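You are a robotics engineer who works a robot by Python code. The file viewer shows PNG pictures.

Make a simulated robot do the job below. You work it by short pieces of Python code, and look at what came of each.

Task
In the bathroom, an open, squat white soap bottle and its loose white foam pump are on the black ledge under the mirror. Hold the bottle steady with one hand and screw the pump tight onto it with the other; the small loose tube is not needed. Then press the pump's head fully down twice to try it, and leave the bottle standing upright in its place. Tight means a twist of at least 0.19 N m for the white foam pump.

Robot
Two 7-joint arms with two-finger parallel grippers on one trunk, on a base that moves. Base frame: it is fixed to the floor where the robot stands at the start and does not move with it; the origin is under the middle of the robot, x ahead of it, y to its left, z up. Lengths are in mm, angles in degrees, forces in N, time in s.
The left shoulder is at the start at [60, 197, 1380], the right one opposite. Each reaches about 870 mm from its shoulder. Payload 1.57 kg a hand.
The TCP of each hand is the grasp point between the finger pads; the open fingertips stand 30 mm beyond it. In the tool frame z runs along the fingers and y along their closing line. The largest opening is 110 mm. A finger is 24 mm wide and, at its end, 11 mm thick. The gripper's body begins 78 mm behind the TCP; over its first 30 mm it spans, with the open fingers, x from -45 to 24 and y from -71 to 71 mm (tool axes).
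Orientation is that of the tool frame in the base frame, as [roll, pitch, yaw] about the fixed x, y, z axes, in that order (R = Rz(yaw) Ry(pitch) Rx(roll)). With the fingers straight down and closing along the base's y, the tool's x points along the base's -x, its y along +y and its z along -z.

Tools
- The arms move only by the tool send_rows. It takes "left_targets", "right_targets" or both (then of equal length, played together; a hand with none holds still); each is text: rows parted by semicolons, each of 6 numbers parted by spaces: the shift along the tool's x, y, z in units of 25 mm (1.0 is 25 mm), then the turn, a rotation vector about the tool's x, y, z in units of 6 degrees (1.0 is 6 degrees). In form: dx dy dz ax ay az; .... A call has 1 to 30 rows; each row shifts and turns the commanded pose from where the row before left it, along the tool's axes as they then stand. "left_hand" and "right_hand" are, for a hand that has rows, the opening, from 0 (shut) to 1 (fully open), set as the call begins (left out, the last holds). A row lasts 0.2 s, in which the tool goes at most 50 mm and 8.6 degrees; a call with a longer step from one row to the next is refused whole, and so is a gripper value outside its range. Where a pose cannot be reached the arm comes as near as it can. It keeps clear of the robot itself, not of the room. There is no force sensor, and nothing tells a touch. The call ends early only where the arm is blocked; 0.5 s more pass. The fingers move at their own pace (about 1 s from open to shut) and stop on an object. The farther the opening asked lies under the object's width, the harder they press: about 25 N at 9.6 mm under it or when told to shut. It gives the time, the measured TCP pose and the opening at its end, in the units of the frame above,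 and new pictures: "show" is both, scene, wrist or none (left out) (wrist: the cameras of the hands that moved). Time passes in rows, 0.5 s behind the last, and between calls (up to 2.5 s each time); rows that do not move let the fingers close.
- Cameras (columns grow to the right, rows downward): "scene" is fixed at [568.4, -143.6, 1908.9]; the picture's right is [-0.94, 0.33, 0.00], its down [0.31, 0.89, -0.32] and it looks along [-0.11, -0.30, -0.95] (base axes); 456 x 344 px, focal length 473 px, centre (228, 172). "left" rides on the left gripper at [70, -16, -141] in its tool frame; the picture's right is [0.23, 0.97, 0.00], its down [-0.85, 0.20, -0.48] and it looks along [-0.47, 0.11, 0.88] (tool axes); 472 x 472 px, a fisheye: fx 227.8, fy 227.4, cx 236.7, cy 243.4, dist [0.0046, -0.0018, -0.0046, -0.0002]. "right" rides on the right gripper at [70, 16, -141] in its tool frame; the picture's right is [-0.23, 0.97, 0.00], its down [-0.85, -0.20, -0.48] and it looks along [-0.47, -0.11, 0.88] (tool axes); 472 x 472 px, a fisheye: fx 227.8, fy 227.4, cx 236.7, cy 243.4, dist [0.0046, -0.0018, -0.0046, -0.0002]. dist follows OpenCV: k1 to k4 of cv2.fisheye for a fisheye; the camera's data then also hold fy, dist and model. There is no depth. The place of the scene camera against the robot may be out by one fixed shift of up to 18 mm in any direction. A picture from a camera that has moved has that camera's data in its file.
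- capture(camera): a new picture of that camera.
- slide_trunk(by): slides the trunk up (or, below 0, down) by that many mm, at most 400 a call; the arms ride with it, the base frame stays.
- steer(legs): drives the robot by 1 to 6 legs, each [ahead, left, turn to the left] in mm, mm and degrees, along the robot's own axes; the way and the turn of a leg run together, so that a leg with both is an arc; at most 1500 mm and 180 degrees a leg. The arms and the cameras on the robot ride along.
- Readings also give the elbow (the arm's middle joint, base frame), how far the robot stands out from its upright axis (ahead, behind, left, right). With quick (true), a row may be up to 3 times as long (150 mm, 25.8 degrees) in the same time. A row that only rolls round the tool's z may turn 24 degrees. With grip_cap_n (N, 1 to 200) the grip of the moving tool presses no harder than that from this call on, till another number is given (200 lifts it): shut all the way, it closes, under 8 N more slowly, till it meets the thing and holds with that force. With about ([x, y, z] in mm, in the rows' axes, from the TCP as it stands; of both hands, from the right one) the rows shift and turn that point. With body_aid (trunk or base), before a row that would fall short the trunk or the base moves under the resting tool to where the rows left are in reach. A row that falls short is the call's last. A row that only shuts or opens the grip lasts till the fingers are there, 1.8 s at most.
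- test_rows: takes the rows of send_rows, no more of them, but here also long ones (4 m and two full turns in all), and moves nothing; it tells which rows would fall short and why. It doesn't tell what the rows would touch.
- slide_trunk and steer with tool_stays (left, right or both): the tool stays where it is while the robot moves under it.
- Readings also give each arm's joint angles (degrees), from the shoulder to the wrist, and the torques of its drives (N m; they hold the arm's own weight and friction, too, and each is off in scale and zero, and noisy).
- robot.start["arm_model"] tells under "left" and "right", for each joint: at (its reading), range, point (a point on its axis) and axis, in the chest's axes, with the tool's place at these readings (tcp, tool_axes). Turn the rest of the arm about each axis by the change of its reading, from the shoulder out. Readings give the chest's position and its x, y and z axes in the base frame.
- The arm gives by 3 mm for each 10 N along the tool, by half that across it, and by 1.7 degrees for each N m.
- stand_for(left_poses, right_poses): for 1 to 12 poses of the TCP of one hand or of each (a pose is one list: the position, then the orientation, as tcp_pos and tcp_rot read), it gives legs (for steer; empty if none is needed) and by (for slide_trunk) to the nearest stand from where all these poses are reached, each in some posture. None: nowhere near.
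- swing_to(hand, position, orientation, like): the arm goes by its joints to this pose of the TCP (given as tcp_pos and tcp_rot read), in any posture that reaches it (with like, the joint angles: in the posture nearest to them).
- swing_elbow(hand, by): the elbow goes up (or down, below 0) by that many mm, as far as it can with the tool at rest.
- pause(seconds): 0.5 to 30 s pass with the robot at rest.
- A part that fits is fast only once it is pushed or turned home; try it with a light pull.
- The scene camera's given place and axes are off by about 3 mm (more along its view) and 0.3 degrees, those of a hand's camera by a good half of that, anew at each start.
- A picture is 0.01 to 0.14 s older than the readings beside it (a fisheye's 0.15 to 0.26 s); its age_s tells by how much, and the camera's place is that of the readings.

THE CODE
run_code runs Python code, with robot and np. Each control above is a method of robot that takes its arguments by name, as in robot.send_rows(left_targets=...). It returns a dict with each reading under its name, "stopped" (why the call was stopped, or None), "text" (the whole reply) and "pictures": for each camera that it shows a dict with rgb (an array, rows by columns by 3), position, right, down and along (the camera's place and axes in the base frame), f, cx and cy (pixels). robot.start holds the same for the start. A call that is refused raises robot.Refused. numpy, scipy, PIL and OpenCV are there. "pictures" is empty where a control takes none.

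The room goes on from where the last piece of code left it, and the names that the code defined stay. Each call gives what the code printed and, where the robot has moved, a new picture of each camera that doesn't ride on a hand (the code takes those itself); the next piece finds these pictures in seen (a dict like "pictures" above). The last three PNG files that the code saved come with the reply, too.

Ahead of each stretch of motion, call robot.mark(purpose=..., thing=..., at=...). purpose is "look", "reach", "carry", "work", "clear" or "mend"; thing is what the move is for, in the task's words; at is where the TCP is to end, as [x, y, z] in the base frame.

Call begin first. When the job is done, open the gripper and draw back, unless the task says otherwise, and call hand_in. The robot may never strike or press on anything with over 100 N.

Request:
begin()

```text
The code runs in /workdir/runs/start0.
time: 0.0
left_tcp_pos: [444.1, -78.8, 1342.6]
left_tcp_rot: [179.9, -0.1, -180.0]
left_opening: 109.8
left_joint angles: [-33.9, 25.2, 2.5, 82.2, -1.1, 72.6, 36.5]
left_joint torques: [0.51, -13.2, 0.32, -6.73, 0.03, 0.01, 0.06]
left_elbow: [193.5, 104.9, 1648.6]
right_tcp_pos: [293.9, -430.7, 1288.7]
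right_tcp_rot: [179.9, -0.2, -179.9]
right_opening: 109.9
right_joint angles: [53.2, 3.8, 8.7, 122.5, -0.7, 53.8, -44.1]
right_joint torques: [0.24, -8.48, 0.0, -6.15, 0.01, 0.02, 0.03]
right_elbow: [97.0, -236.0, 1689.2]
trunk travel left (down, up): [-875.0, 115.0]
robot x, y, heading: [0.2, 1.7, -0.2]
stands out: [495.0, 290.0, 288.0, 500.0]
chest position: [2.4, -3.2, 1379.7]
chest axes: [[1.0, 0.0, -0.0016], [0.0, 1.0, 0.0016], [0.0016, -0.0016, 1.0]]
at 0 s; pictures: scene
```

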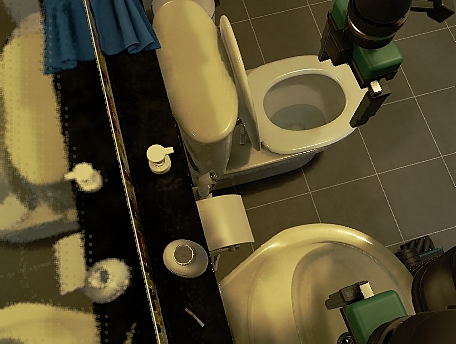

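```python
from PIL import Image
import json
print({k:(v if k not in('pictures',) else None) for k,v in robot.start.items()})
pics={}
for c in ['scene','left','right']:
    r=robot.capture(camera=c)
    p=r['pictures'][c]; pics[c]=p
    print(c,{k:v for k,v in p.items() if k!='rgb'})
    im=Image.fromarray(p['rgb']); im=im.resize((im.width*3,im.height*3),Image.LANCZOS) if c=='scene' else im.resize((im.width*2,im.height*2),Image.LANCZOS)
    im.save(c+'0.png')
```

```text
{'stopped': None, 'text': 'time: 0.0\nleft_tcp_pos: [444.1, -78.8, 1342.6]\nleft_tcp_rot: [179.9, -0.1, -180.0]\nleft_opening: 109.8\nleft_joint angles: [-33.9, 25.2, 2.5, 82.2, -1.1, 72.6, 36.5]\nleft_joint torques: [0.51, -13.2, 0.32, -6.73, 0.03, 0.01, 0.06]\nleft_elbow: [193.5, 104.9, 1648.6]\nright_tcp_pos: [293.9, -430.7, 1288.7]\nright_tcp_rot: [179.9, -0.2, -179.9]\nright_opening: 109.9\nright_joint angles: [53.2, 3.8, 8.7, 122.5, -0.7, 53.8, -44.1]\nright_joint torques: [0.24, -8.48, 0.0, -6.15, 0.01, 0.02, 0.03]\nright_elbow: [97.0, -236.0, 1689.2]\ntrunk travel left (down, up): [-875.0, 115.0]\nrobot x, y, heading: [0.2, 1.7, -0.2]\nstands out: [495.0, 290.0, 288.0, 500.0]\nchest position: [2.4, -3.2, 1379.7]\nchest axes: [[1.0, 0.0, -0.0016], [0.0, 1.0, 0.0016], [0.0016, -0.0016, 1.0]]', 'time': 0.0, 'left_tcp_pos': [444.1, -78.8, 1342.6], 'left_tcp_rot': [179.9, -0.1, -180.0], 'left_opening': 109.8, 'left_joint angles': [-33.9, 25.2, 2.5, 82.2, -1.1, 72.6, 36.5], 'left_joint torques': [0.51, -13.2, 0.32, -6.73, 0.03, 0.01, 0.06], 'left_elbow': [193.5, 104.9, 1648.6], 'right_tcp_pos': [293.9, -430.7, 1288.7], 'right_tcp_rot': [179.9, -0.2, -179.9], 'right_opening': 109.9, 'right_joint angles': [53.2, 3.8, 8.7, 122.5, -0.7, 53.8, -44.1], 'right_joint torques': [0.24, -8.48, 0.0, -6.15, 0.01, 0.02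, 0.03], 'right_elbow': [97.0, -236.0, 1689.2], 'trunk travel left (down, up)': [-875.0, 115.0], 'robot x, y, heading': [0.2, 1.7, -0.2], 'stands out': [495.0, 290.0, 288.0, 500.0], 'chest position': [2.4, -3.2, 1379.7], 'chest axes': [[1.0, 0.0, -0.0016], [0.0, 1.0, 0.0016], [0.0016, -0.0016, 1.0]], 'pictures': None, 'arm_model': {'left': {'at': [-33.92, 25.16, 2.49, 82.2, -1.1, 72.62, 36.51], 'range': [[-129.0, 129.0], [-18.0, 155.0], [-147.0, 147.0], [2.0, 147.0], [-164.0, 164.0], [-115.0, 115.0], [-172.0, 172.0]], 'point': [[58.0, 199.3, -99.3], [57.8, 199.4, 0.7], [90.6, 177.5, 85.2], [192.7, 107.0, 267.2], [277.6, 45.0, 271.8], [439.1, -74.6, 209.6], [439.2, -74.7, 139.6]], 'axis': [[-0.0016, 0.0016, 1.0], [0.5581, 0.8298, -0.0005], [-0.3513, 0.2358, -0.9061], [0.5903, 0.807, -0.0189], [-0.7677, 0.5685, 0.2958], [0.595, 0.8038, -0.0006], [-0.0021, 0.0023, 1.0]], 'slides': [False, False, False, False, False, False, False], 'tcp': [439.6, -75.1, -33.4], 'tool_axes': [[-1.0, -0.0001, -0.0021], [-0.0001, 1.0, -0.0023], [0.0021, -0.0023, -1.0]]}, 'right': {'at': [53.18, 3.75, 8.69, 122.48, -0.72, 53.77, -44.09], 'range': [[-129.0, 129.0], [-18.0, 155.0], [-147.0, 147.0], [2.0, 147.0], [-164.0, 164.0], [-115.0, 115.0], [-172.0, 172.0]], 'point': [[58.0, -195.1, -98.6], [57.8, -194.9, 1.4], [61.3, -199.7, 94.4], [94.8, -235.5, 309.2], [167.0, -306.1, 279.6], [289.1, -424.4, 155.8], [289.3, -424.6, 85.8]], 'axis': [[0.0016, -0.0016, -1.0], [0.8005, 0.5993, 0.0003], [0.0377, -0.0508, 0.998], [0.701, 0.7131, 0.0098], [0.5806, -0.5626, -0.5886], [0.6957, 0.7183, -0.0003], [0.002, -0.0023, -1.0]], 'slides': [False, False, False, False, False, False, False], 'tcp': [289.6, -425.0, -87.2], 'tool_axes': [[-1.0, -0.0001, -0.002], [-0.0001, 1.0, -0.0023], [0.002, -0.0023, -1.0]]}}}
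scene {'position': array([ 568.4, -143.6, 1908.9]), 'right': array([-0.944 ,  0.3299,  0.    ]), 'down': array([ 0.3123,  0.8935, -0.3228]), 'along': array([-0.1065, -0.3047, -0.9465]), 'f': 472.6, 'cx': 228.0, 'cy': 172.0, 'age_s': 0.073}
left {'position': array([ 373.2,  -96.7, 1484.5]), 'right': array([-2.277e-01,  9.737e-01,  9.000e-04]), 'down': array([0.8551, 0.1995, 0.4785]), 'along': array([ 0.4658,  0.1097, -0.8781]), 'f': 227.8, 'cx': 236.7, 'cy': 243.4, 'fy': 227.4, 'dist': array([ 0.0046, -0.0018, -0.0046, -0.0002]), 'model': 'fisheye', 'age_s': 0.219}
right {'position': array([ 225.2, -412.8, 1429.1]), 'right': array([2.269e-01, 9.740e-01, 9.000e-04]), 'down': array([ 0.8555, -0.1997,  0.4778]), 'along': array([ 0.4655, -0.1076, -0.8785]), 'f': 227.8, 'cx': 236.7, 'cy': 243.4, 'fy': 227.4, 'dist': array([ 0.0046, -0.0018, -0.0046, -0.0002]), 'model': 'fisheye', 'age_s': 0.214}
at 0 s; pictures: scene0.png, left0.png, right0.png
```

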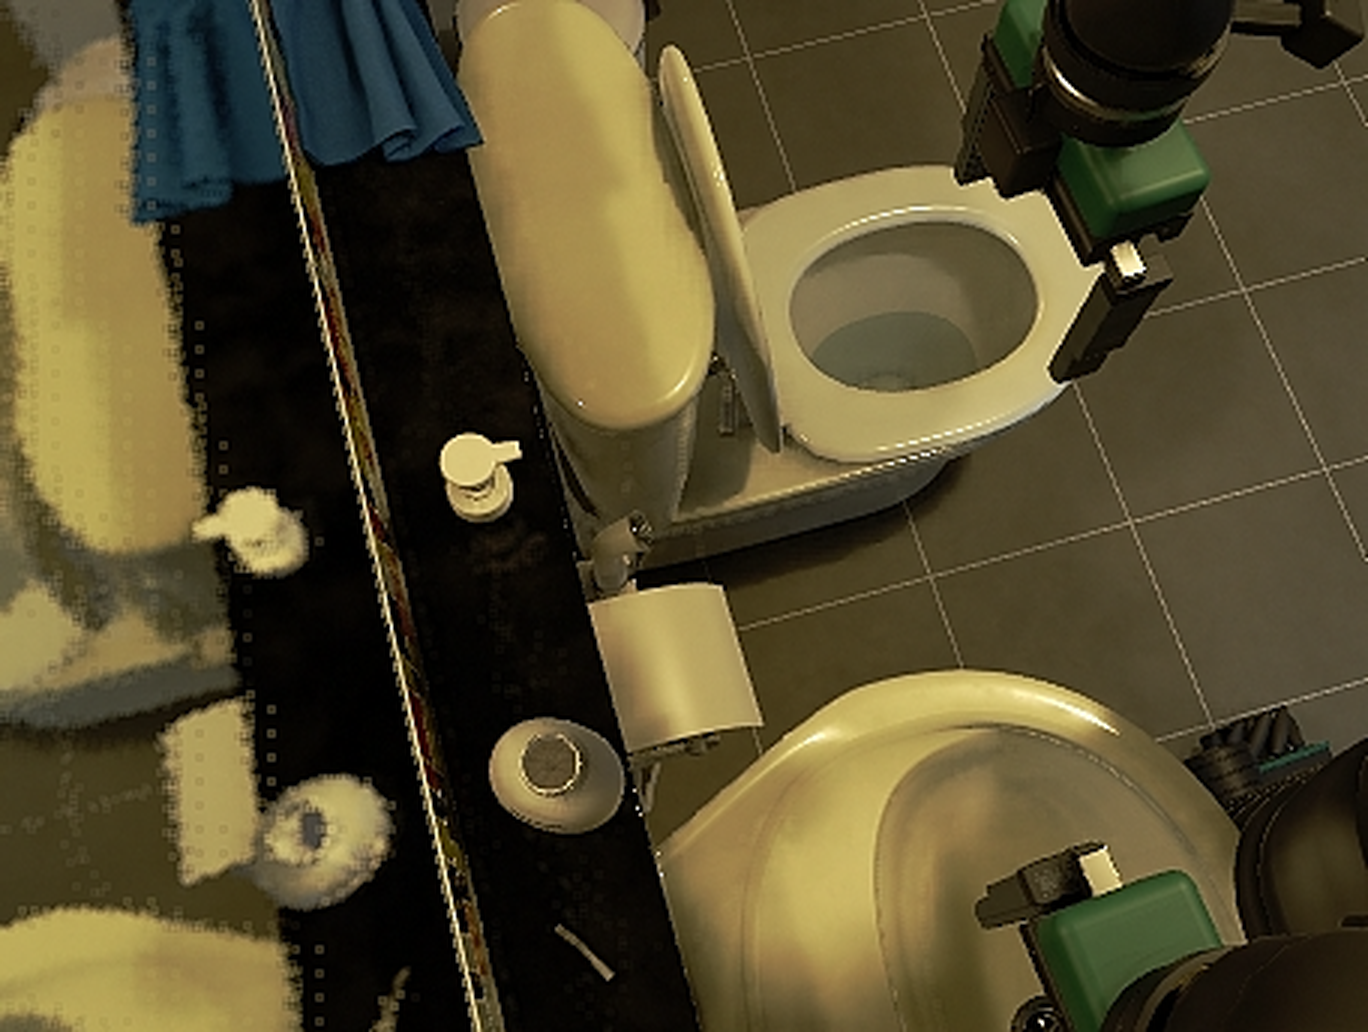

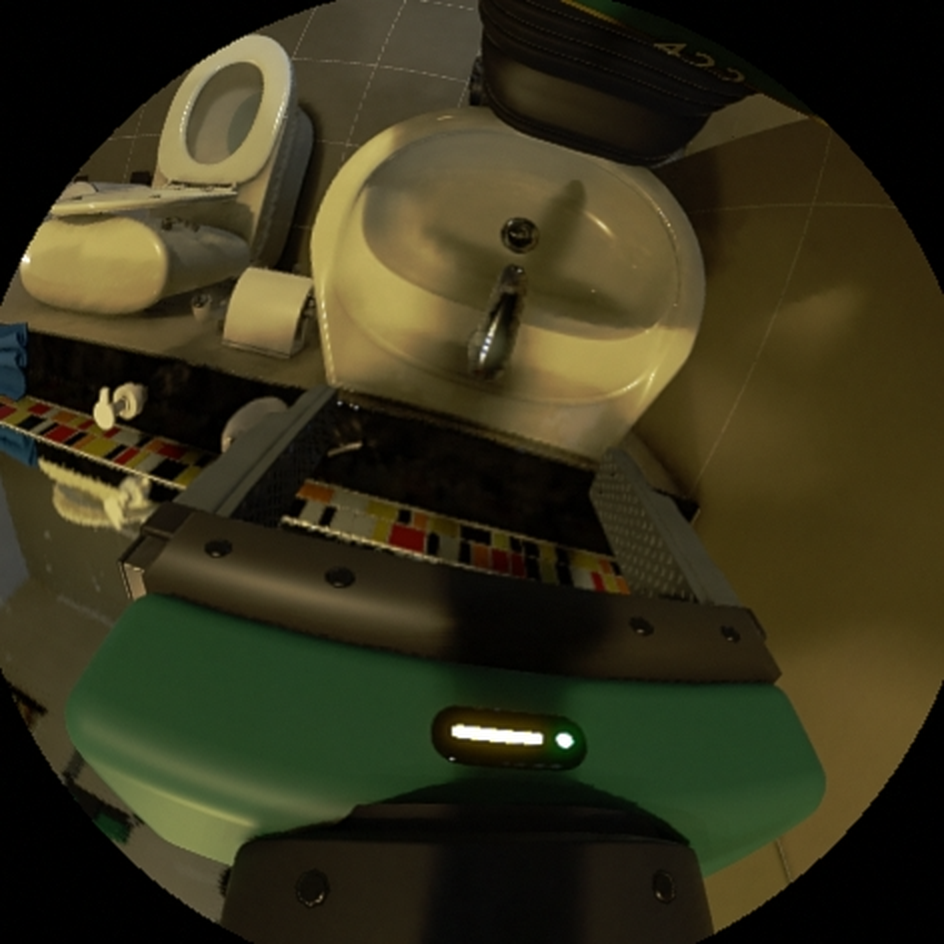

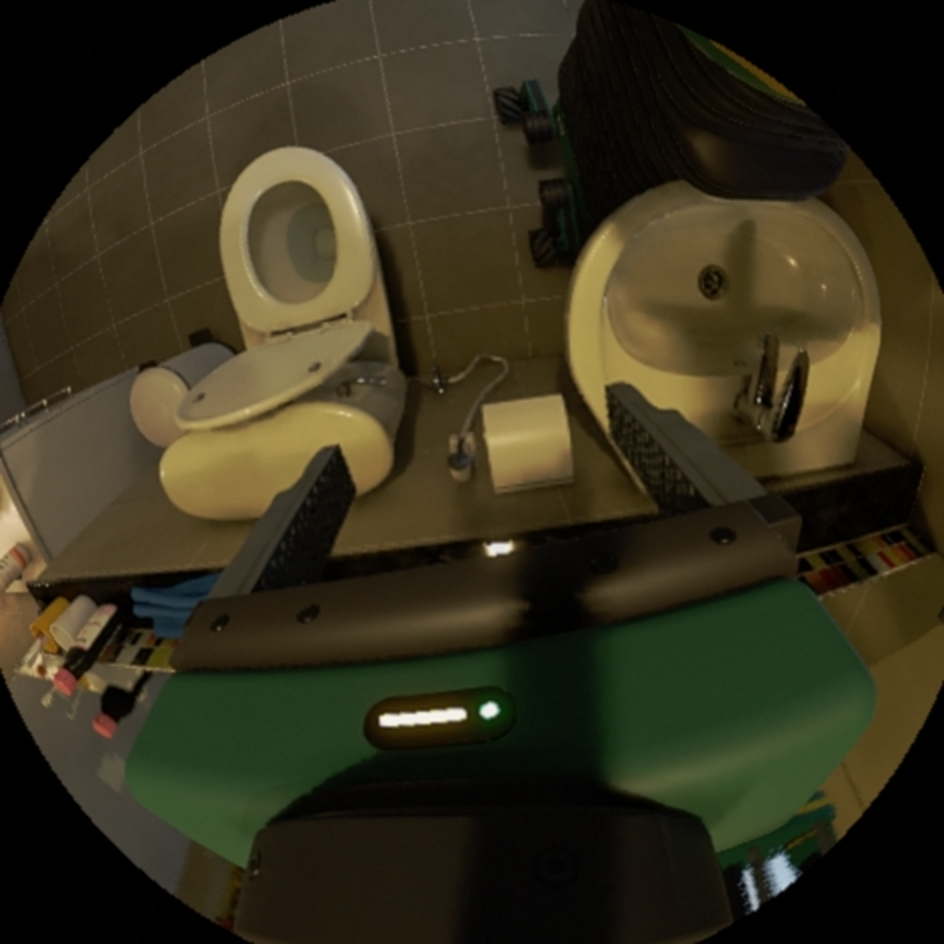

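```python
import cv2
from scipy.spatial.transform import Rotation as Rot
from scipy.optimize import least_squares
from PIL import ImageDraw
def ray(p,u,v):
    x=(u-p['cx'])/p['f']; y=(v-p['cy'])/p.get('fy',p['f'])
    if p.get('model')=='fisheye':
        td=np.hypot(x,y); k=p['dist']; t=td
        for i in range(20):
            t=td/(1+k[0]*t**2+k[1]*t**4+k[2]*t**6+k[3]*t**8)
        s=np.sin(t)/max(td,1e-9); d=np.array([x*s,y*s,np.cos(t)])
    else:
        d=np.array([x,y,1.]); d/=np.linalg.norm(d)
    M=np.array([p['right'],p['down'],p['along']]).T
    d=M@d
    return np.array(p['position'],float),d/np.linalg.norm(d)
def proj(p,X):
    M=np.array([p['right'],p['down'],p['along']])
    q=(np.atleast_2d(X)-p['position'])@M.T
    if p.get('model')=='fisheye':
        r=np.hypot(q[:,0],q[:,1]); t=np.arctan2(r,q[:,2]);k=p['dist']
        td=t*(1+k[0]*t**2+k[1]*t**4+k[2]*t**6+k[3]*t**8)
        x=q[:,0]/np.maximum(r,1e-9)*td;y=q[:,1]/np.maximum(r,1e-9)*td
    else:
        x=q[:,0]/q[:,2];y=q[:,1]/q[:,2]
    o=np.stack([p['cx']+p['f']*x,p['cy']+p.get('fy',p['f'])*y],1)
    return o if np.ndim(X)>1 else o[0]
def atz(p,u,v,z):
    o,d=ray(p,u,v); return o+d*(z-o[2])/d[2]
def tri(*obs):
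    A=np.zeros((3,3));b=np.zeros(3);R=[]
    for p,u,v in obs:
        o,d=ray(p,u,v);P=np.eye(3)-np.outer(d,d);A+=P;b+=P@o;R.append((o,P))
    X=np.linalg.solve(A,b)
    return X.round(1),[round(float(np.linalg.norm(P@(X-o))),1) for o,P in R]
def crop(p,box,s,name,gamma=1.0,pts=None,grid=10):
    a=p['rgb'].astype(float)/255
    a=(a**gamma*255).astype(np.uint8)
    x0,y0,x1,y1=box
    im=Image.fromarray(a).crop(box).resize(((x1-x0)*s,(y1-y0)*s),Image.BICUBIC)
    d=ImageDraw.Draw(im)
    if grid:
        for x in range((x0//grid+1)*grid,x1,grid):
            X=(x-x0+.5)*s; d.line([X,0,X,8],fill=(0,255,255)); d.text((X+2,8),str(x),fill=(0,255,255))
        for y in range((y0//grid+1)*grid,y1,grid):
            Y=(y-y0+.5)*s; d.line([0,Y,8,Y],fill=(0,255,255)); d.text((10,Y-5),str(y),fill=(0,255,255))
    if pts is not None:
        for u,v in np.atleast_2d(pts):
            X=(u-x0+.5)*s;Y=(v-y0+.5)*s
            d.ellipse([X-1.2,Y-1.2,X+1.2,Y+1.2],fill=(255,0,0))
    if name: im.save(name)
    return im
crop(pics['scene'],(130,130,200,190),14,'a.png',0.8)
crop(pics['scene'],(150,225,220,290),14,'b.png',0.8)
crop(pics['left'],(30,170,190,250),8,'c.png',0.7)
```

```text
at 0 s; pictures: a.png, b.png, c.png
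```

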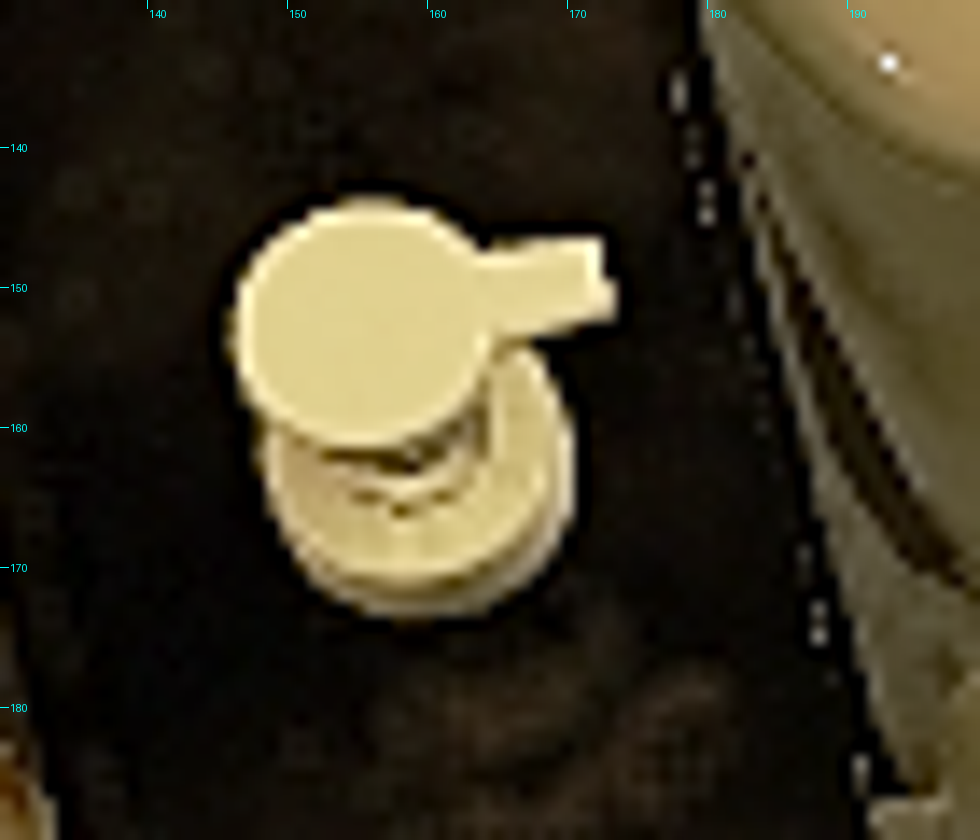

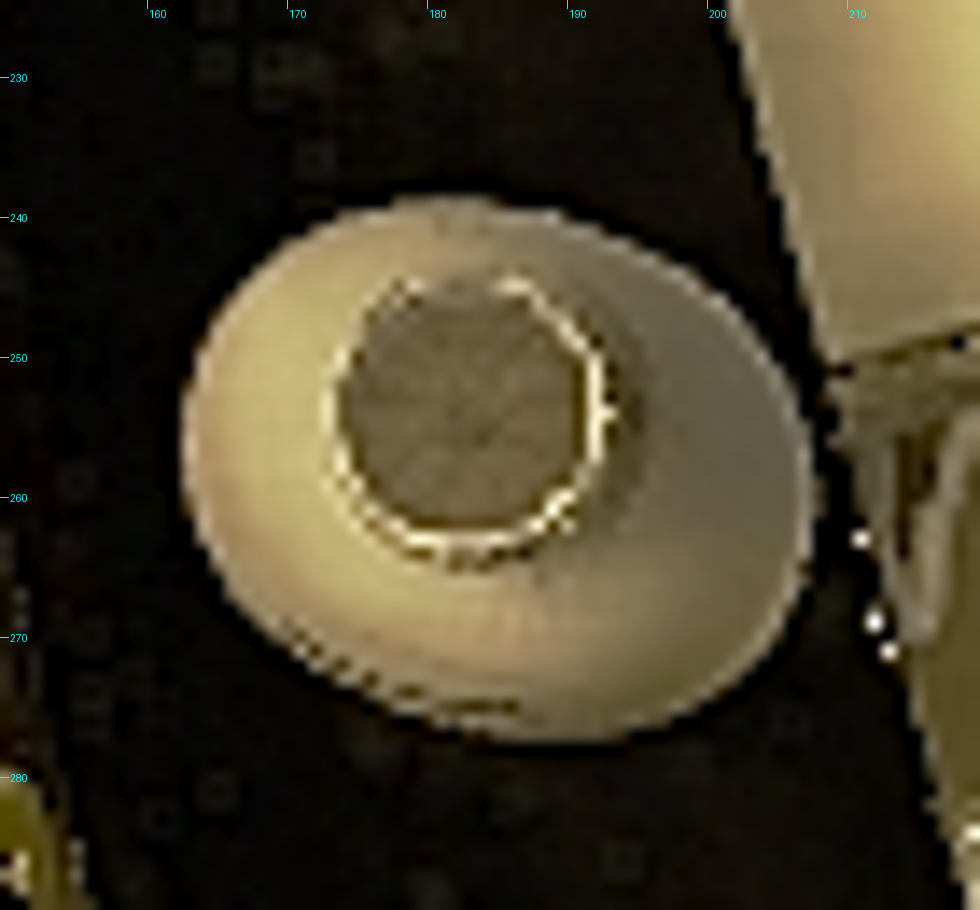

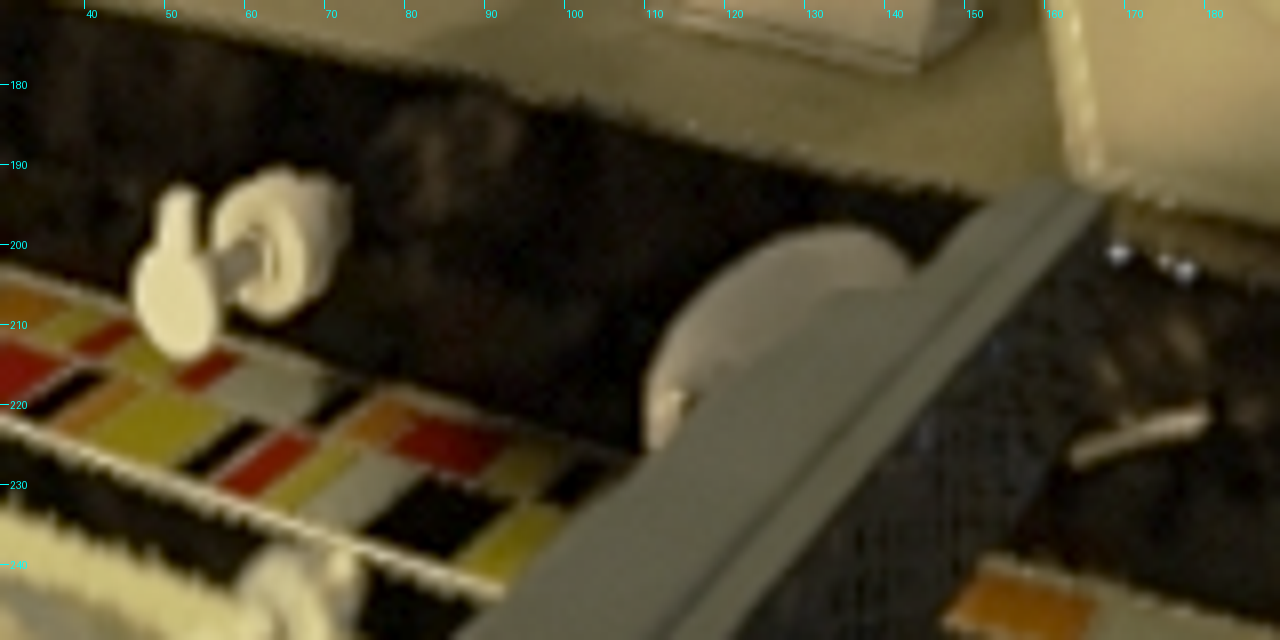

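```python
S,L,Rr=pics['scene'],pics['left'],pics['right']
print('head',tri((S,155.4,152.6),(L,51.3,207)))
print('noz',tri((S,172.8,149.3),(L,52,193)))
print('collar top',tri((S,158.6,161.3),(L,61.8,201)))
print('tube a',tri((S,186,309.5),(L,163.5,227)))
print('tube b',tri((S,203.7,325.5),(L,180.5,221)))
crop(S,(140,280,260,344),8,'a.png',0.7)
crop(Rr,(200,180,472,320),5,'b.png',0.6)
crop(L,(0,150,400,330),4,'c.png',0.6)
```

```text
head (array([ 589.5, -490.7, 1086.5]), [2.1, 2.1])
noz (array([ 556.5, -488.8, 1081.1]), [2.6, 2.6])
collar top (array([ 589.6, -489. , 1045. ]), [2.6, 2.6])
tube a (array([ 625.9, -212.7, 1004.2]), [5.0, 5.0])
tube b (array([ 604.8, -175. ,  996.2]), [4.3, 4.3])
at 0 s; pictures: a.png, b.png, c.png
```

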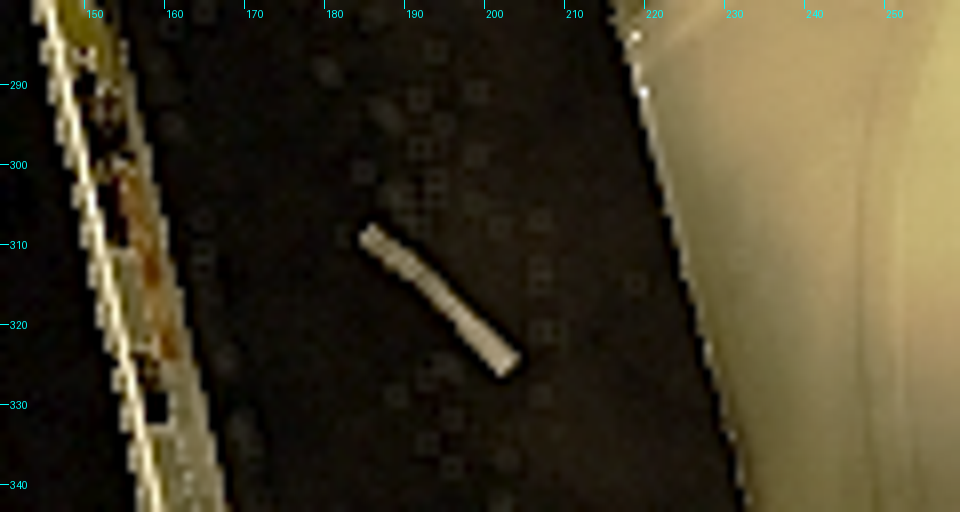

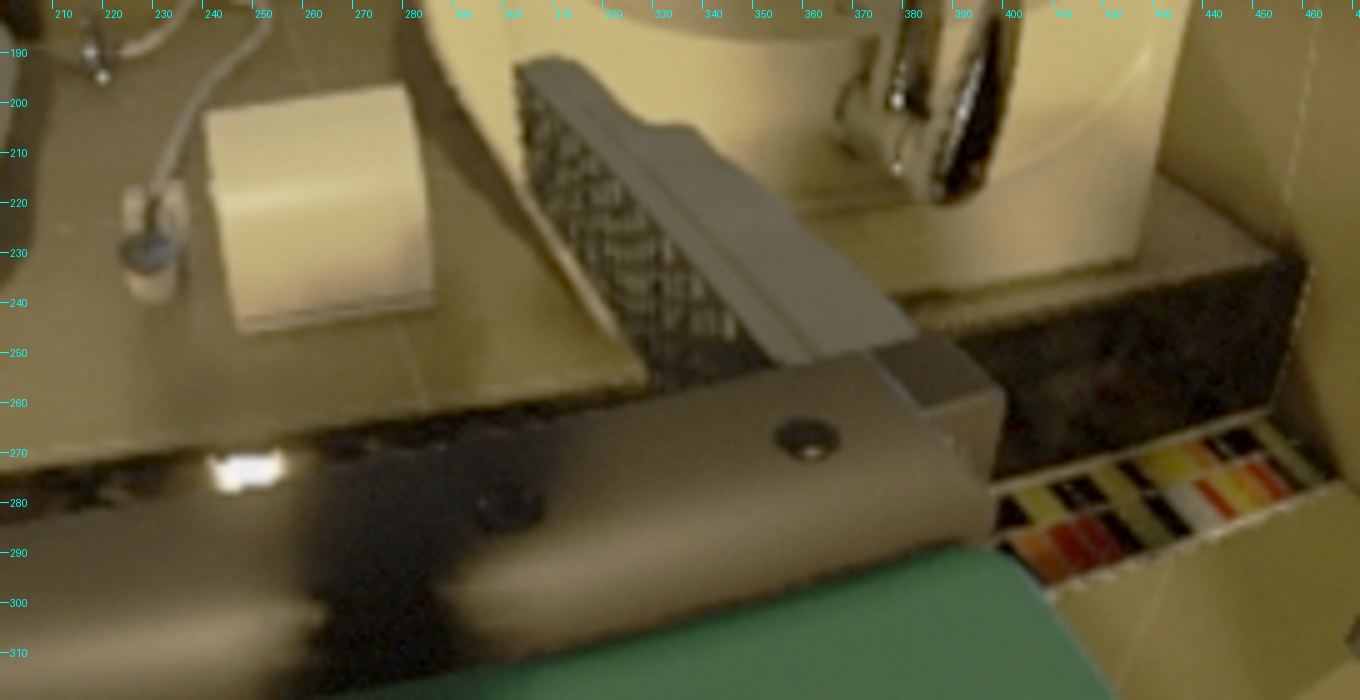

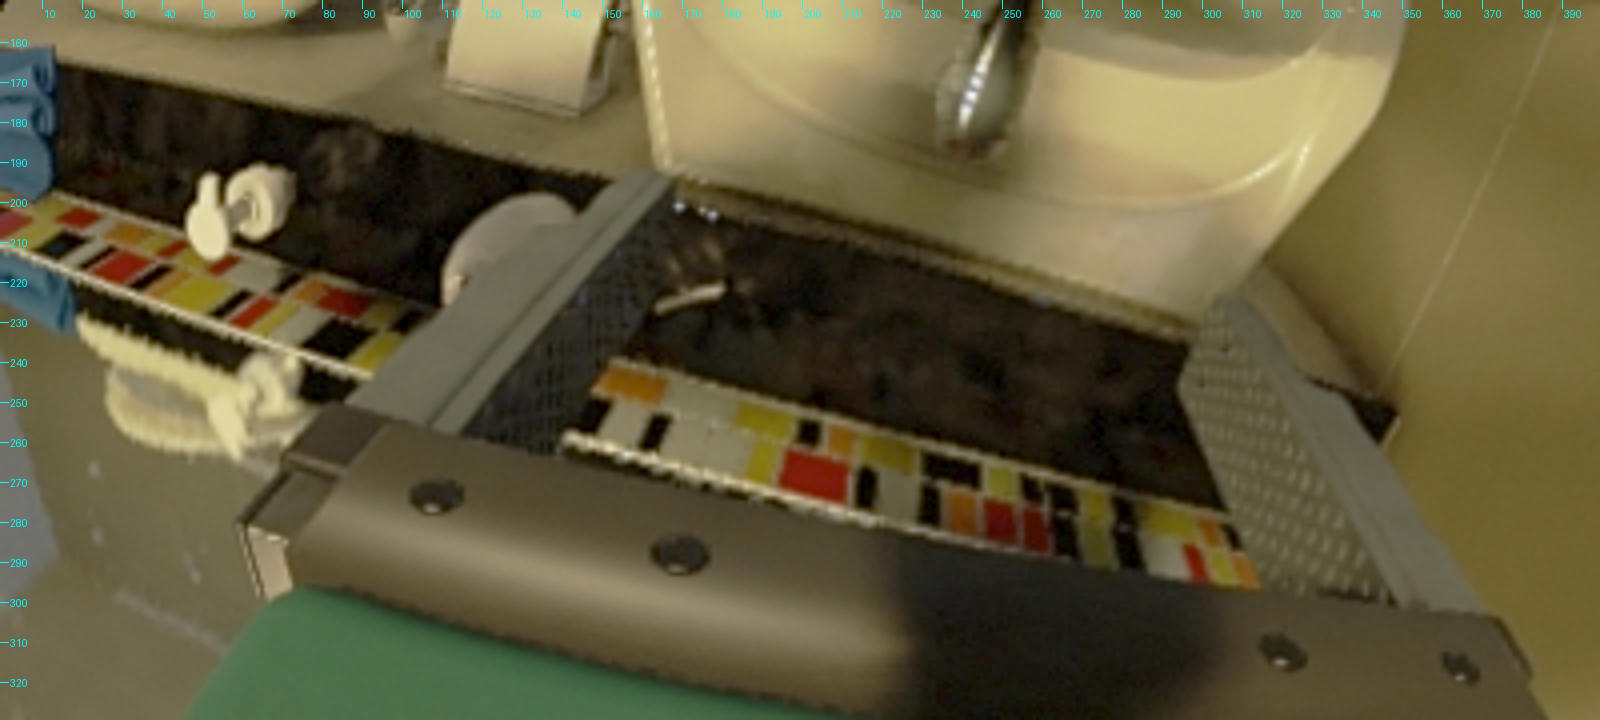

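```python
crop(S,(185,160,265,265),9,'a.png',0.7)
crop(Rr,(215,185,305,255),12,'b.png',0.7)
crop(L,(90,120,180,200),12,'c.png',0.7)
```

```text
at 0 s; pictures: a.png, b.png, c.png
```

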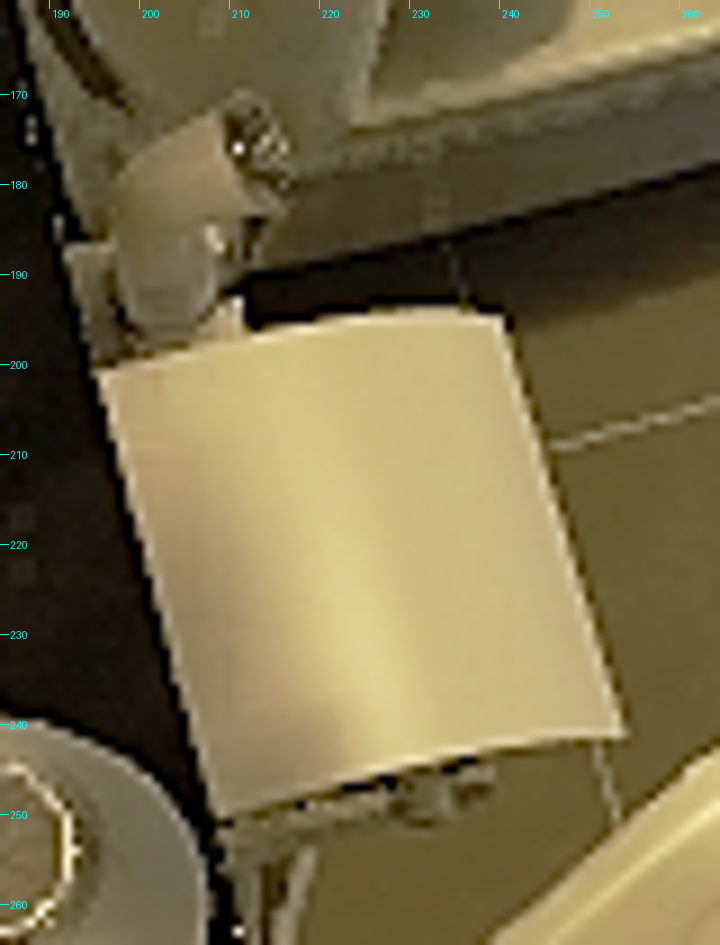

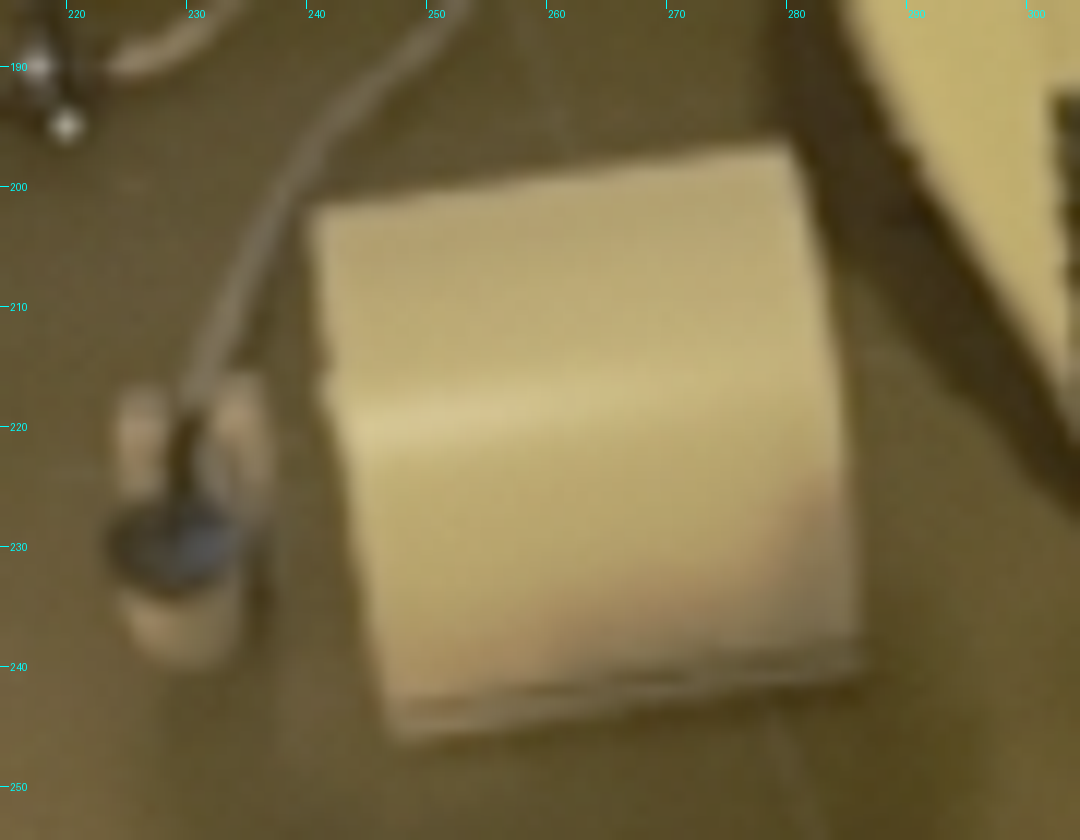

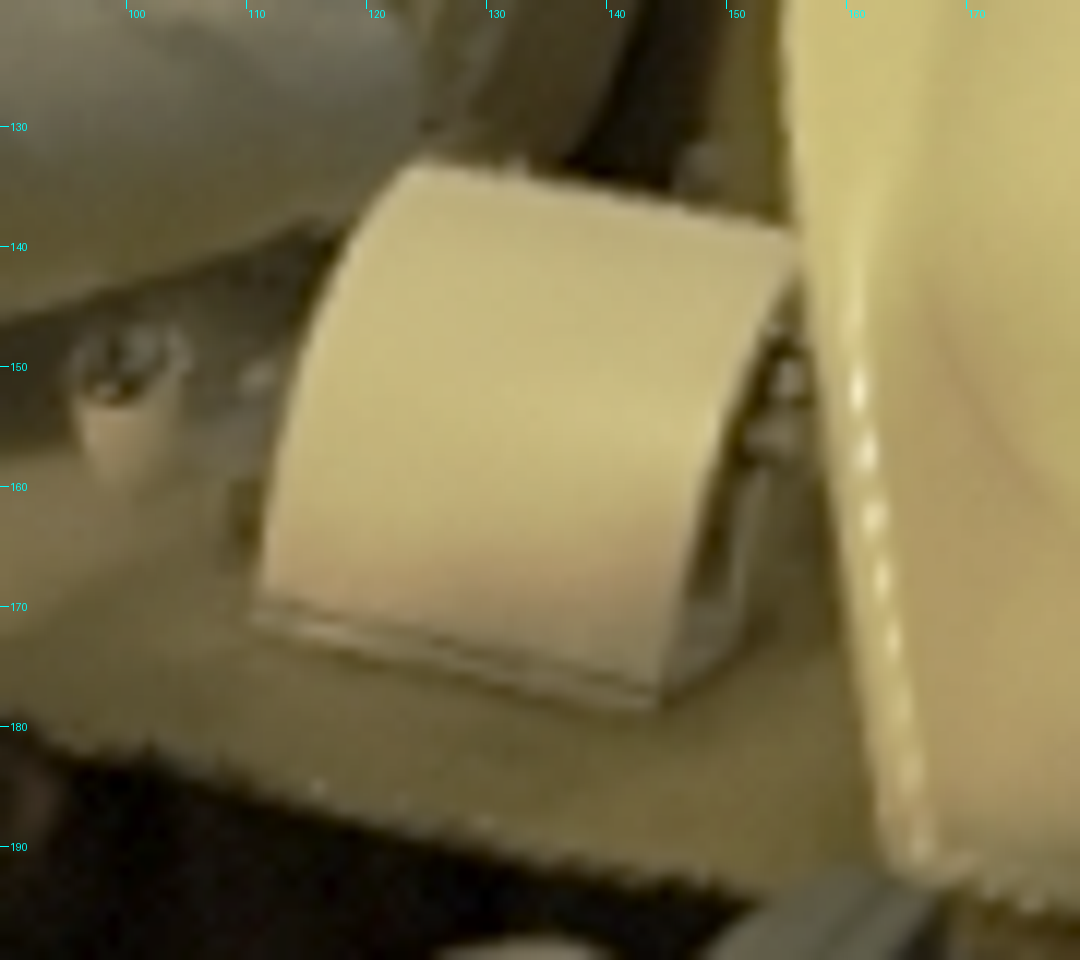

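```python
print(tri((L,123.5,132.7),(Rr,240.3,201.7)), tri((L,123.5,132.7),(Rr,240.3,201.7),(S,240.5,194.7)))
print(tri((L,156,139),(Rr,280.2,196.3)), tri((L,156,139),(Rr,280.2,196.3),(S,254,241.3)))
print(tri((L,110.5,171.5),(Rr,247.2,246.2)), tri((L,144.3,178.5),(Rr,286.3,241)))
print('drain',tri((L,259.5,117.3),(Rr,356,141)))
feats=[[(L,123.5,132.7),(Rr,240.3,201.7),(S,240.5,194.7)],[(L,156,139),(Rr,280.2,196.3),(S,254,241.3)],
[(S,155.4,152.6),(L,51.3,207)],[(S,172.8,149.3),(L,52,193)],[(S,158.6,161.3),(L,61.8,201)],[(S,185,308.2),(L,163.5,227)],[(S,203,325.5),(L,180.7,221)]]
def res(x):
    S2=dict(S);S2['position']=S['position']+x[:3]
    out=[]
    for i,f in enumerate(feats):
        X=x[3+3*i:6+3*i]
        for p,u,v in f:
            q=S2 if p is S else p
            out+=list(proj(q,X)-[u,v])
    return np.r_[out,x[:3]/10]
x0=np.r_[0,0,0,np.concatenate([tri(*f)[0] for f in feats])]
o=least_squares(res,x0);print(o.x.reshape(-1,3).round(1));print(o.fun.round(1))
S2=dict(S);S2['position']=S['position']+o.x[:3]
for z in(990,1000,1010):
    print(z,'front',[atz(S2,*q,z).round(0) for q in[(179.5,131),(195,200),(232.5,343)]],[atz(L,*q,z).round(0) for q in[(14,165),(100,182),(150,193),(260,225)]],atz(Rr,230,270,z).round(),atz(Rr,440,233.5,z).round())
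    print('back',[atz(S2,*q,z).round(0) for q in[(154,282),(166.5,343)]],[atz(L,*q,z).round(0) for q in[(14,197),(100,225),(160,240),(260,267)]],atz(Rr,440,265,z).round())
```

```text
(array([ 433.8, -450.2,  784.4]), [1.7, 1.7]) (array([ 433. , -446.1,  786.1]), [4.4, 3.5, 6.9])
(array([ 441.5, -331.6,  789.6]), [2.3, 2.3]) (array([ 441.7, -327.5,  787.3]), [6.1, 3.2, 8.3])
(array([ 555.4, -457.3,  838.4]), [0.8, 0.8]) (array([ 563.6, -338.6,  836.9]), [1.1, 1.1])
drain (array([315.5, -35.9, 727.5]), [0.8, 0.8])
[[   2.1   -9.7    2.6]
 [ 433.9 -450.2  783.8]
 [ 442.5 -330.7  786.3]
 [ 593.8 -504.2 1075.6]
 [ 560.3 -502.8 1069. ]
 [ 594.  -502.6 1032.6]
 [ 632.2 -221.7  988.6]
 [ 610.3 -181.4  981.5]]
[ 0.4 -0.4 -0.1  0.5  0.  -0.1  1.  -0.3 -0.   0.7 -0.  -0.6 -0.1  0.2
 -0.2 -0.2  0.  -0.   0.   0.  -0.   0.  -0.  -0.  -0.   0.1 -0.1 -0.1
  0.   0.1 -0.1 -0.1  0.2 -1.   0.3]
990 front [array([ 534., -571.,  990.]), array([ 549., -416.,  990.]), array([ 568., -134.,  990.])] [array([ 522., -770.,  990.]), array([ 544., -403.,  990.]), array([ 551., -263.,  990.]), array([574.,   8., 990.])] [ 524. -498.  990.] [562. 127. 990.]
back [array([ 673., -287.,  990.]), array([ 683., -174.,  990.])] [array([ 632., -787.,  990.]), array([ 664., -405.,  990.]), array([ 670., -227.,  990.]), array([691.,  41., 990.])] [690. 170. 990.]
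1000 front [array([ 534., -566., 1000.]), array([ 550., -413., 1000.]), array([ 568., -135., 1000.])] [array([ 519., -757., 1000.]), array([ 540., -397., 1000.]), array([ 547., -260., 1000.]), array([ 570.,    6., 1000.])] [ 517. -496. 1000.] [ 554.  115. 1000.]
back [array([ 672., -286., 1000.]), array([ 681., -174., 1000.])] [array([ 627., -773., 1000.]), array([ 658., -399., 1000.]), array([ 664., -225., 1000.]), array([ 684.,   38., 1000.])] [ 680.  157. 1000.]
1010 front [array([ 534., -562., 1010.]), array([ 550., -410., 1010.]), array([ 568., -135., 1010.])] [array([ 516., -743., 1010.]), array([ 537., -391., 1010.]), array([ 543., -256., 1010.]), array([ 566.,    3., 1010.])] [ 510. -494. 1010.] [ 547.  102. 1010.]
back [array([ 671., -284., 1010.]), array([ 680., -174., 1010.])] [array([ 622., -759., 1010.]), array([ 652., -393., 1010.]), array([ 658., -222., 1010.]), array([ 678.,   36., 1010.])] [ 669.  143. 1010.]
at 0 s; pictures: none, as the robot has not moved
```

```python
for z in(1050,1070,1090,1110):
    X=atz(S2,182.7,254,z);print(z,X.round(1),proj(L,X).round(1),'d',np.linalg.norm(atz(S2,172.7,254,z)-atz(S2,192.9,254,z)).round(1))
g=S['rgb'].astype(float).mean(2)
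m=(g[232:282,158:209]>45).astype(np.uint8)
n,lab=cv2.connectedComponents(m);k=lab[25,10]
c=max(cv2.findContours((lab==k).astype(np.uint8),cv2.RETR_EXTERNAL,cv2.CHAIN_APPROX_NONE)[0],key=len)[:,0]+[158,232]
for z in(1000,1020):
    W=np.array([atz(S2,u,v,z)[:2] for u,v in c],np.float32);print(z,cv2.fitEllipse(W))
print('toilet',[atz(S2,u,v,400).round() for u,v in[(280,153),(320,148),(355,128)]],[atz(S2,u,v,0).round() for u,v in[(250,180),(300,166),(322,152)]])
print('wheels',atz(Rr,252,52,50).round(),atz(Rr,270,125,50).round())
print('faucet',tri((L,243,182),(Rr,390,217)),tri((L,257,135),(Rr,384,170)))
print('sink front',atz(L,265,55,840).round(),atz(Rr,345,90,840).round())
print(robot.stand_for(right_poses=[[594,-503,1040,180,0,180],[594,-503,1150,180,0,180],[500,-225,1120,180,0,180]]))
crop(S,(55,150,215,320),6,'a.png',0.7)
```

```text
1050 [ 603.3 -309.1 1050. ] [121.1 219.6] d 36.7
1070 [ 602.6 -305.4 1070. ] [118.7 223.2] d 35.9
1090 [ 601.8 -301.8 1090. ] [116.1 227.1] d 35.0
1110 [ 601.  -298.2 1110. ] [113.3 231.2] d 34.2
1000 ((603.1629638671875, -309.619873046875), (69.4378433227539, 88.26746368408203), 50.13933563232422)
1020 ((602.44677734375, -306.18902587890625), (67.91425323486328, 86.33071899414062), 50.13932800292969)
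toilet [array([ 210., -646.,  400.]), array([  73., -618.,  400.]), array([ -71., -647.,  400.])] [array([ 279., -704.,    0.]), array([  55., -692.,    0.]), array([ -60., -721.,    0.])]
wheels [-236. -215.   50.] [ 235. -215.   50.]
faucet (array([493.9, -53.9, 945.8]), [2.2, 2.2]) (array([376. , -45.4, 900.2]), [2.3, 2.3])
sink front [139. -73. 840.] [ 157. -107.  840.]
{'stopped': None, 'text': 'legs: [[0.0, -225.0, 0.0], [0.0, 0.0, 30.0]]\nby: 0.0', 'legs': [[0.0, -225.0, 0.0], [0.0, 0.0, 30.0]], 'by': 0.0, 'pictures': {}}
at 0 s; pictures: scene, a.png
```

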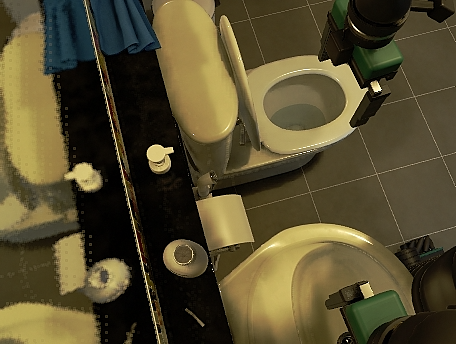

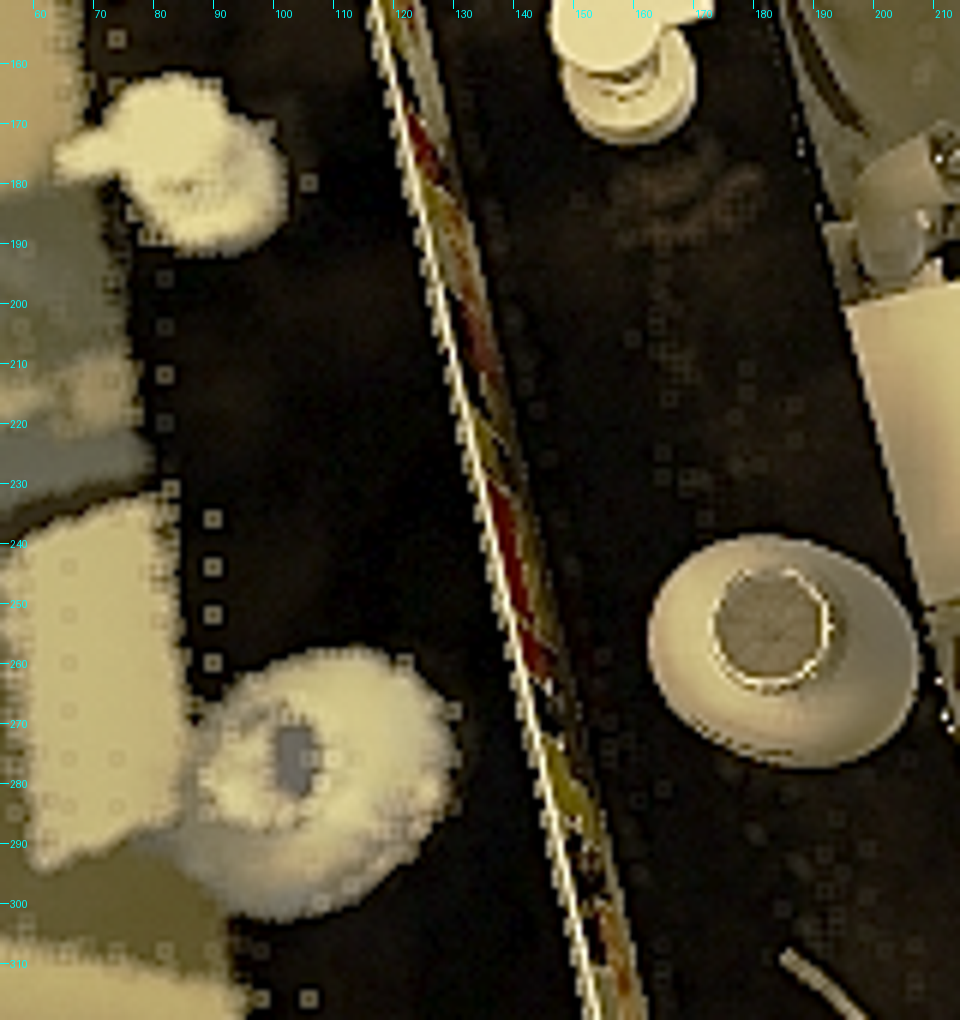

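```python
AM=robot.start['arm_model']
def fk(h,q):
    m=AM[h];R=np.eye(3);t=np.zeros(3);P=[]
    for i in range(7):
        p=np.array(m['point'][i]);a=np.array(m['axis'][i]);a=a/np.linalg.norm(a)
        P.append(R@p+t)
        Ri=Rot.from_rotvec(a*np.radians(q[i]-m['at'][i])).as_matrix()
        t=R@(p-Ri@p)+t;R=R@Ri
    return R@np.array(m['tcp'])+t,R@np.array(m['tool_axes']).T,P
def ik(h,pos,R,chest,q0=None):
    m=AM[h];q0=np.array(m['at'] if q0 is None else q0,float);lo,hi=np.array(m['range']).T
    def f(q):
        p,Rq,_=fk(h,q)
        return np.r_[p+chest-pos,Rot.from_matrix(Rq@R.T).as_rotvec()*500,(q-q0)*0.02]
    o=least_squares(f,np.clip(q0,lo+1,hi-1),bounds=(lo,hi))
    return o.x.round(1),round(np.linalg.norm(o.fun[:6]),1),(fk(h,o.x)[2][3]+chest).round()
def Rdown(yaw): return Rot.from_euler('xyz',[180,0,180+yaw],degrees=True).as_matrix()
def Rside(yaw,pitch):
    y,p=np.radians([yaw,pitch])
    z=np.array([np.cos(y)*np.cos(p),np.sin(y)*np.cos(p),-np.sin(p)])
    x=np.array([np.cos(y)*np.sin(p),np.sin(y)*np.sin(p),np.cos(p)])
    return np.array([x,np.cross(z,x),z]).T
for dy,dz in[(0,0),(0,-90),(-150,0),(-150,-80)]:
    ch=np.array([2.4,-3.2+dy,1379.7+dz]);print(dy,dz)
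    print(' R pump',ik('right',np.array([594,-503,1040]),Rdown(-4),ch))
    print(' R work',ik('right',np.array([500,-225,1110]),Rdown(0),ch))
    print(' L grasp',ik('left',np.array([602,-304,1020]),Rside(-40,15),ch))
    print(' L work',ik('left',np.array([500,-225,1030]),Rside(-40,15),ch))
    Rf=Rside(-40,15)@np.diag([-1,-1,1])
    print(' L grasp cam below',ik('left',np.array([602,-304,1020]),Rf,ch))
```

```text
0 0
 R pump (array([ 30.5,  88.4,   4. ,  21.7,  -4.2,  70.1, -24.9]), np.float64(0.2), array([ 330., -354., 1355.]))
 R work (array([  5.6,  42.4,   2.7, 103. ,  -3.1,  34.8,  -1.1]), np.float64(0.0), array([ 295., -219., 1587.]))
 L grasp (array([-21.7, 103.2,  46. ,  54.1, 164. ,  40.6, -39.6]), np.float64(0.0), array([ 327.,   63., 1286.]))
 L work (array([ -8.9,  94.8,  40.7,  94.6, 164. ,  66.4, -43.5]), np.float64(0.0), array([ 360.,  126., 1328.]))
 L grasp cam below (array([-50.1,  94.3, -11.7,  54.1,  11. , -41.9,   5.9]), np.float64(0.0), array([ 263.,  -35., 1323.]))
0 -90
 R pump (array([ 30.9,  74.5,   4.1,  32.9,  -4.1,  72.8, -24.6]), np.float64(0.1), array([ 326., -354., 1341.]))
 R work (array([ 11.1,  31.5,   9.7, 102.1,  -6.8,  47. ,   1.8]), np.float64(0.0), array([ 250., -229., 1538.]))
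 L grasp (array([-12.6,  93.7,  55.4,  71.7,  -7. , -43. , 123.9]), np.float64(0.0), array([ 355.,  100., 1251.]))
 L work (array([ 14. , 114.3,  72.2, 107.5, 164. ,  58.5, -89.6]), np.float64(0.2), array([ 339.,  231., 1153.]))
 L grasp cam below (array([-52.1,  77.7, -12.9,  71.7,   8.1, -42.5,   8.6]), np.float64(0.0), array([ 257.,  -44., 1324.]))
-150 0
 R pump (array([ 17.3,  68.4,   2.1,  63.6,  -2.6,  48.2, -10.8]), np.float64(0.0), array([ 349., -437., 1463.]))
 R work (array([-13.8,  44.3,   2.4,  98.8,  -2.6,  37. ,  17.6]), np.float64(0.0), array([ 295., -288., 1579.]))
 L grasp (array([-18.6,  85.2,  12.4,  83.7, 161.8,  60.3,  -8.6]), np.float64(0.0), array([ 354.,  -61., 1372.]))
 L work (array([-11.7,  80.7,  11.2, 111.9, 157.8,  81.7, -15.4]), np.float64(0.0), array([ 365.,  -24., 1397.]))
 L grasp cam below (array([-33.4,  84.3,  -5.5,  83.7,  -9.3, -63.8,   7.6]), np.float64(0.0), array([ 323., -123., 1377.]))
-150 -80
 R pump (array([ 18.2,  58.6,   3.6,  67.1,  -3.7,  54.6, -10.1]), np.float64(0.0), array([ 330., -434., 1433.]))
 R work (array([-8.4, 34.9,  9.5, 98.2, -7.2, 47.5, 21.2]), np.float64(0.0), array([ 263., -312., 1536.]))
 L grasp (array([-17.3,  71.2,  13.7,  96.2, 164. ,  58.5,  -9.3]), np.float64(0.0), array([ 349.,  -52., 1368.]))
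 L work (array([-19. ,  64.5,   5.3, 124. , 163.1,  81.4,  -7.3]), np.float64(0.0), array([ 338.,  -53., 1403.]))
 L grasp cam below (array([-32.6,  70. ,  -4.5,  96.2, -11. , -62. ,   7. ]), np.float64(0.0), array([ 318., -115., 1374.]))
at 0 s; pictures: none, as the robot has not moved
```

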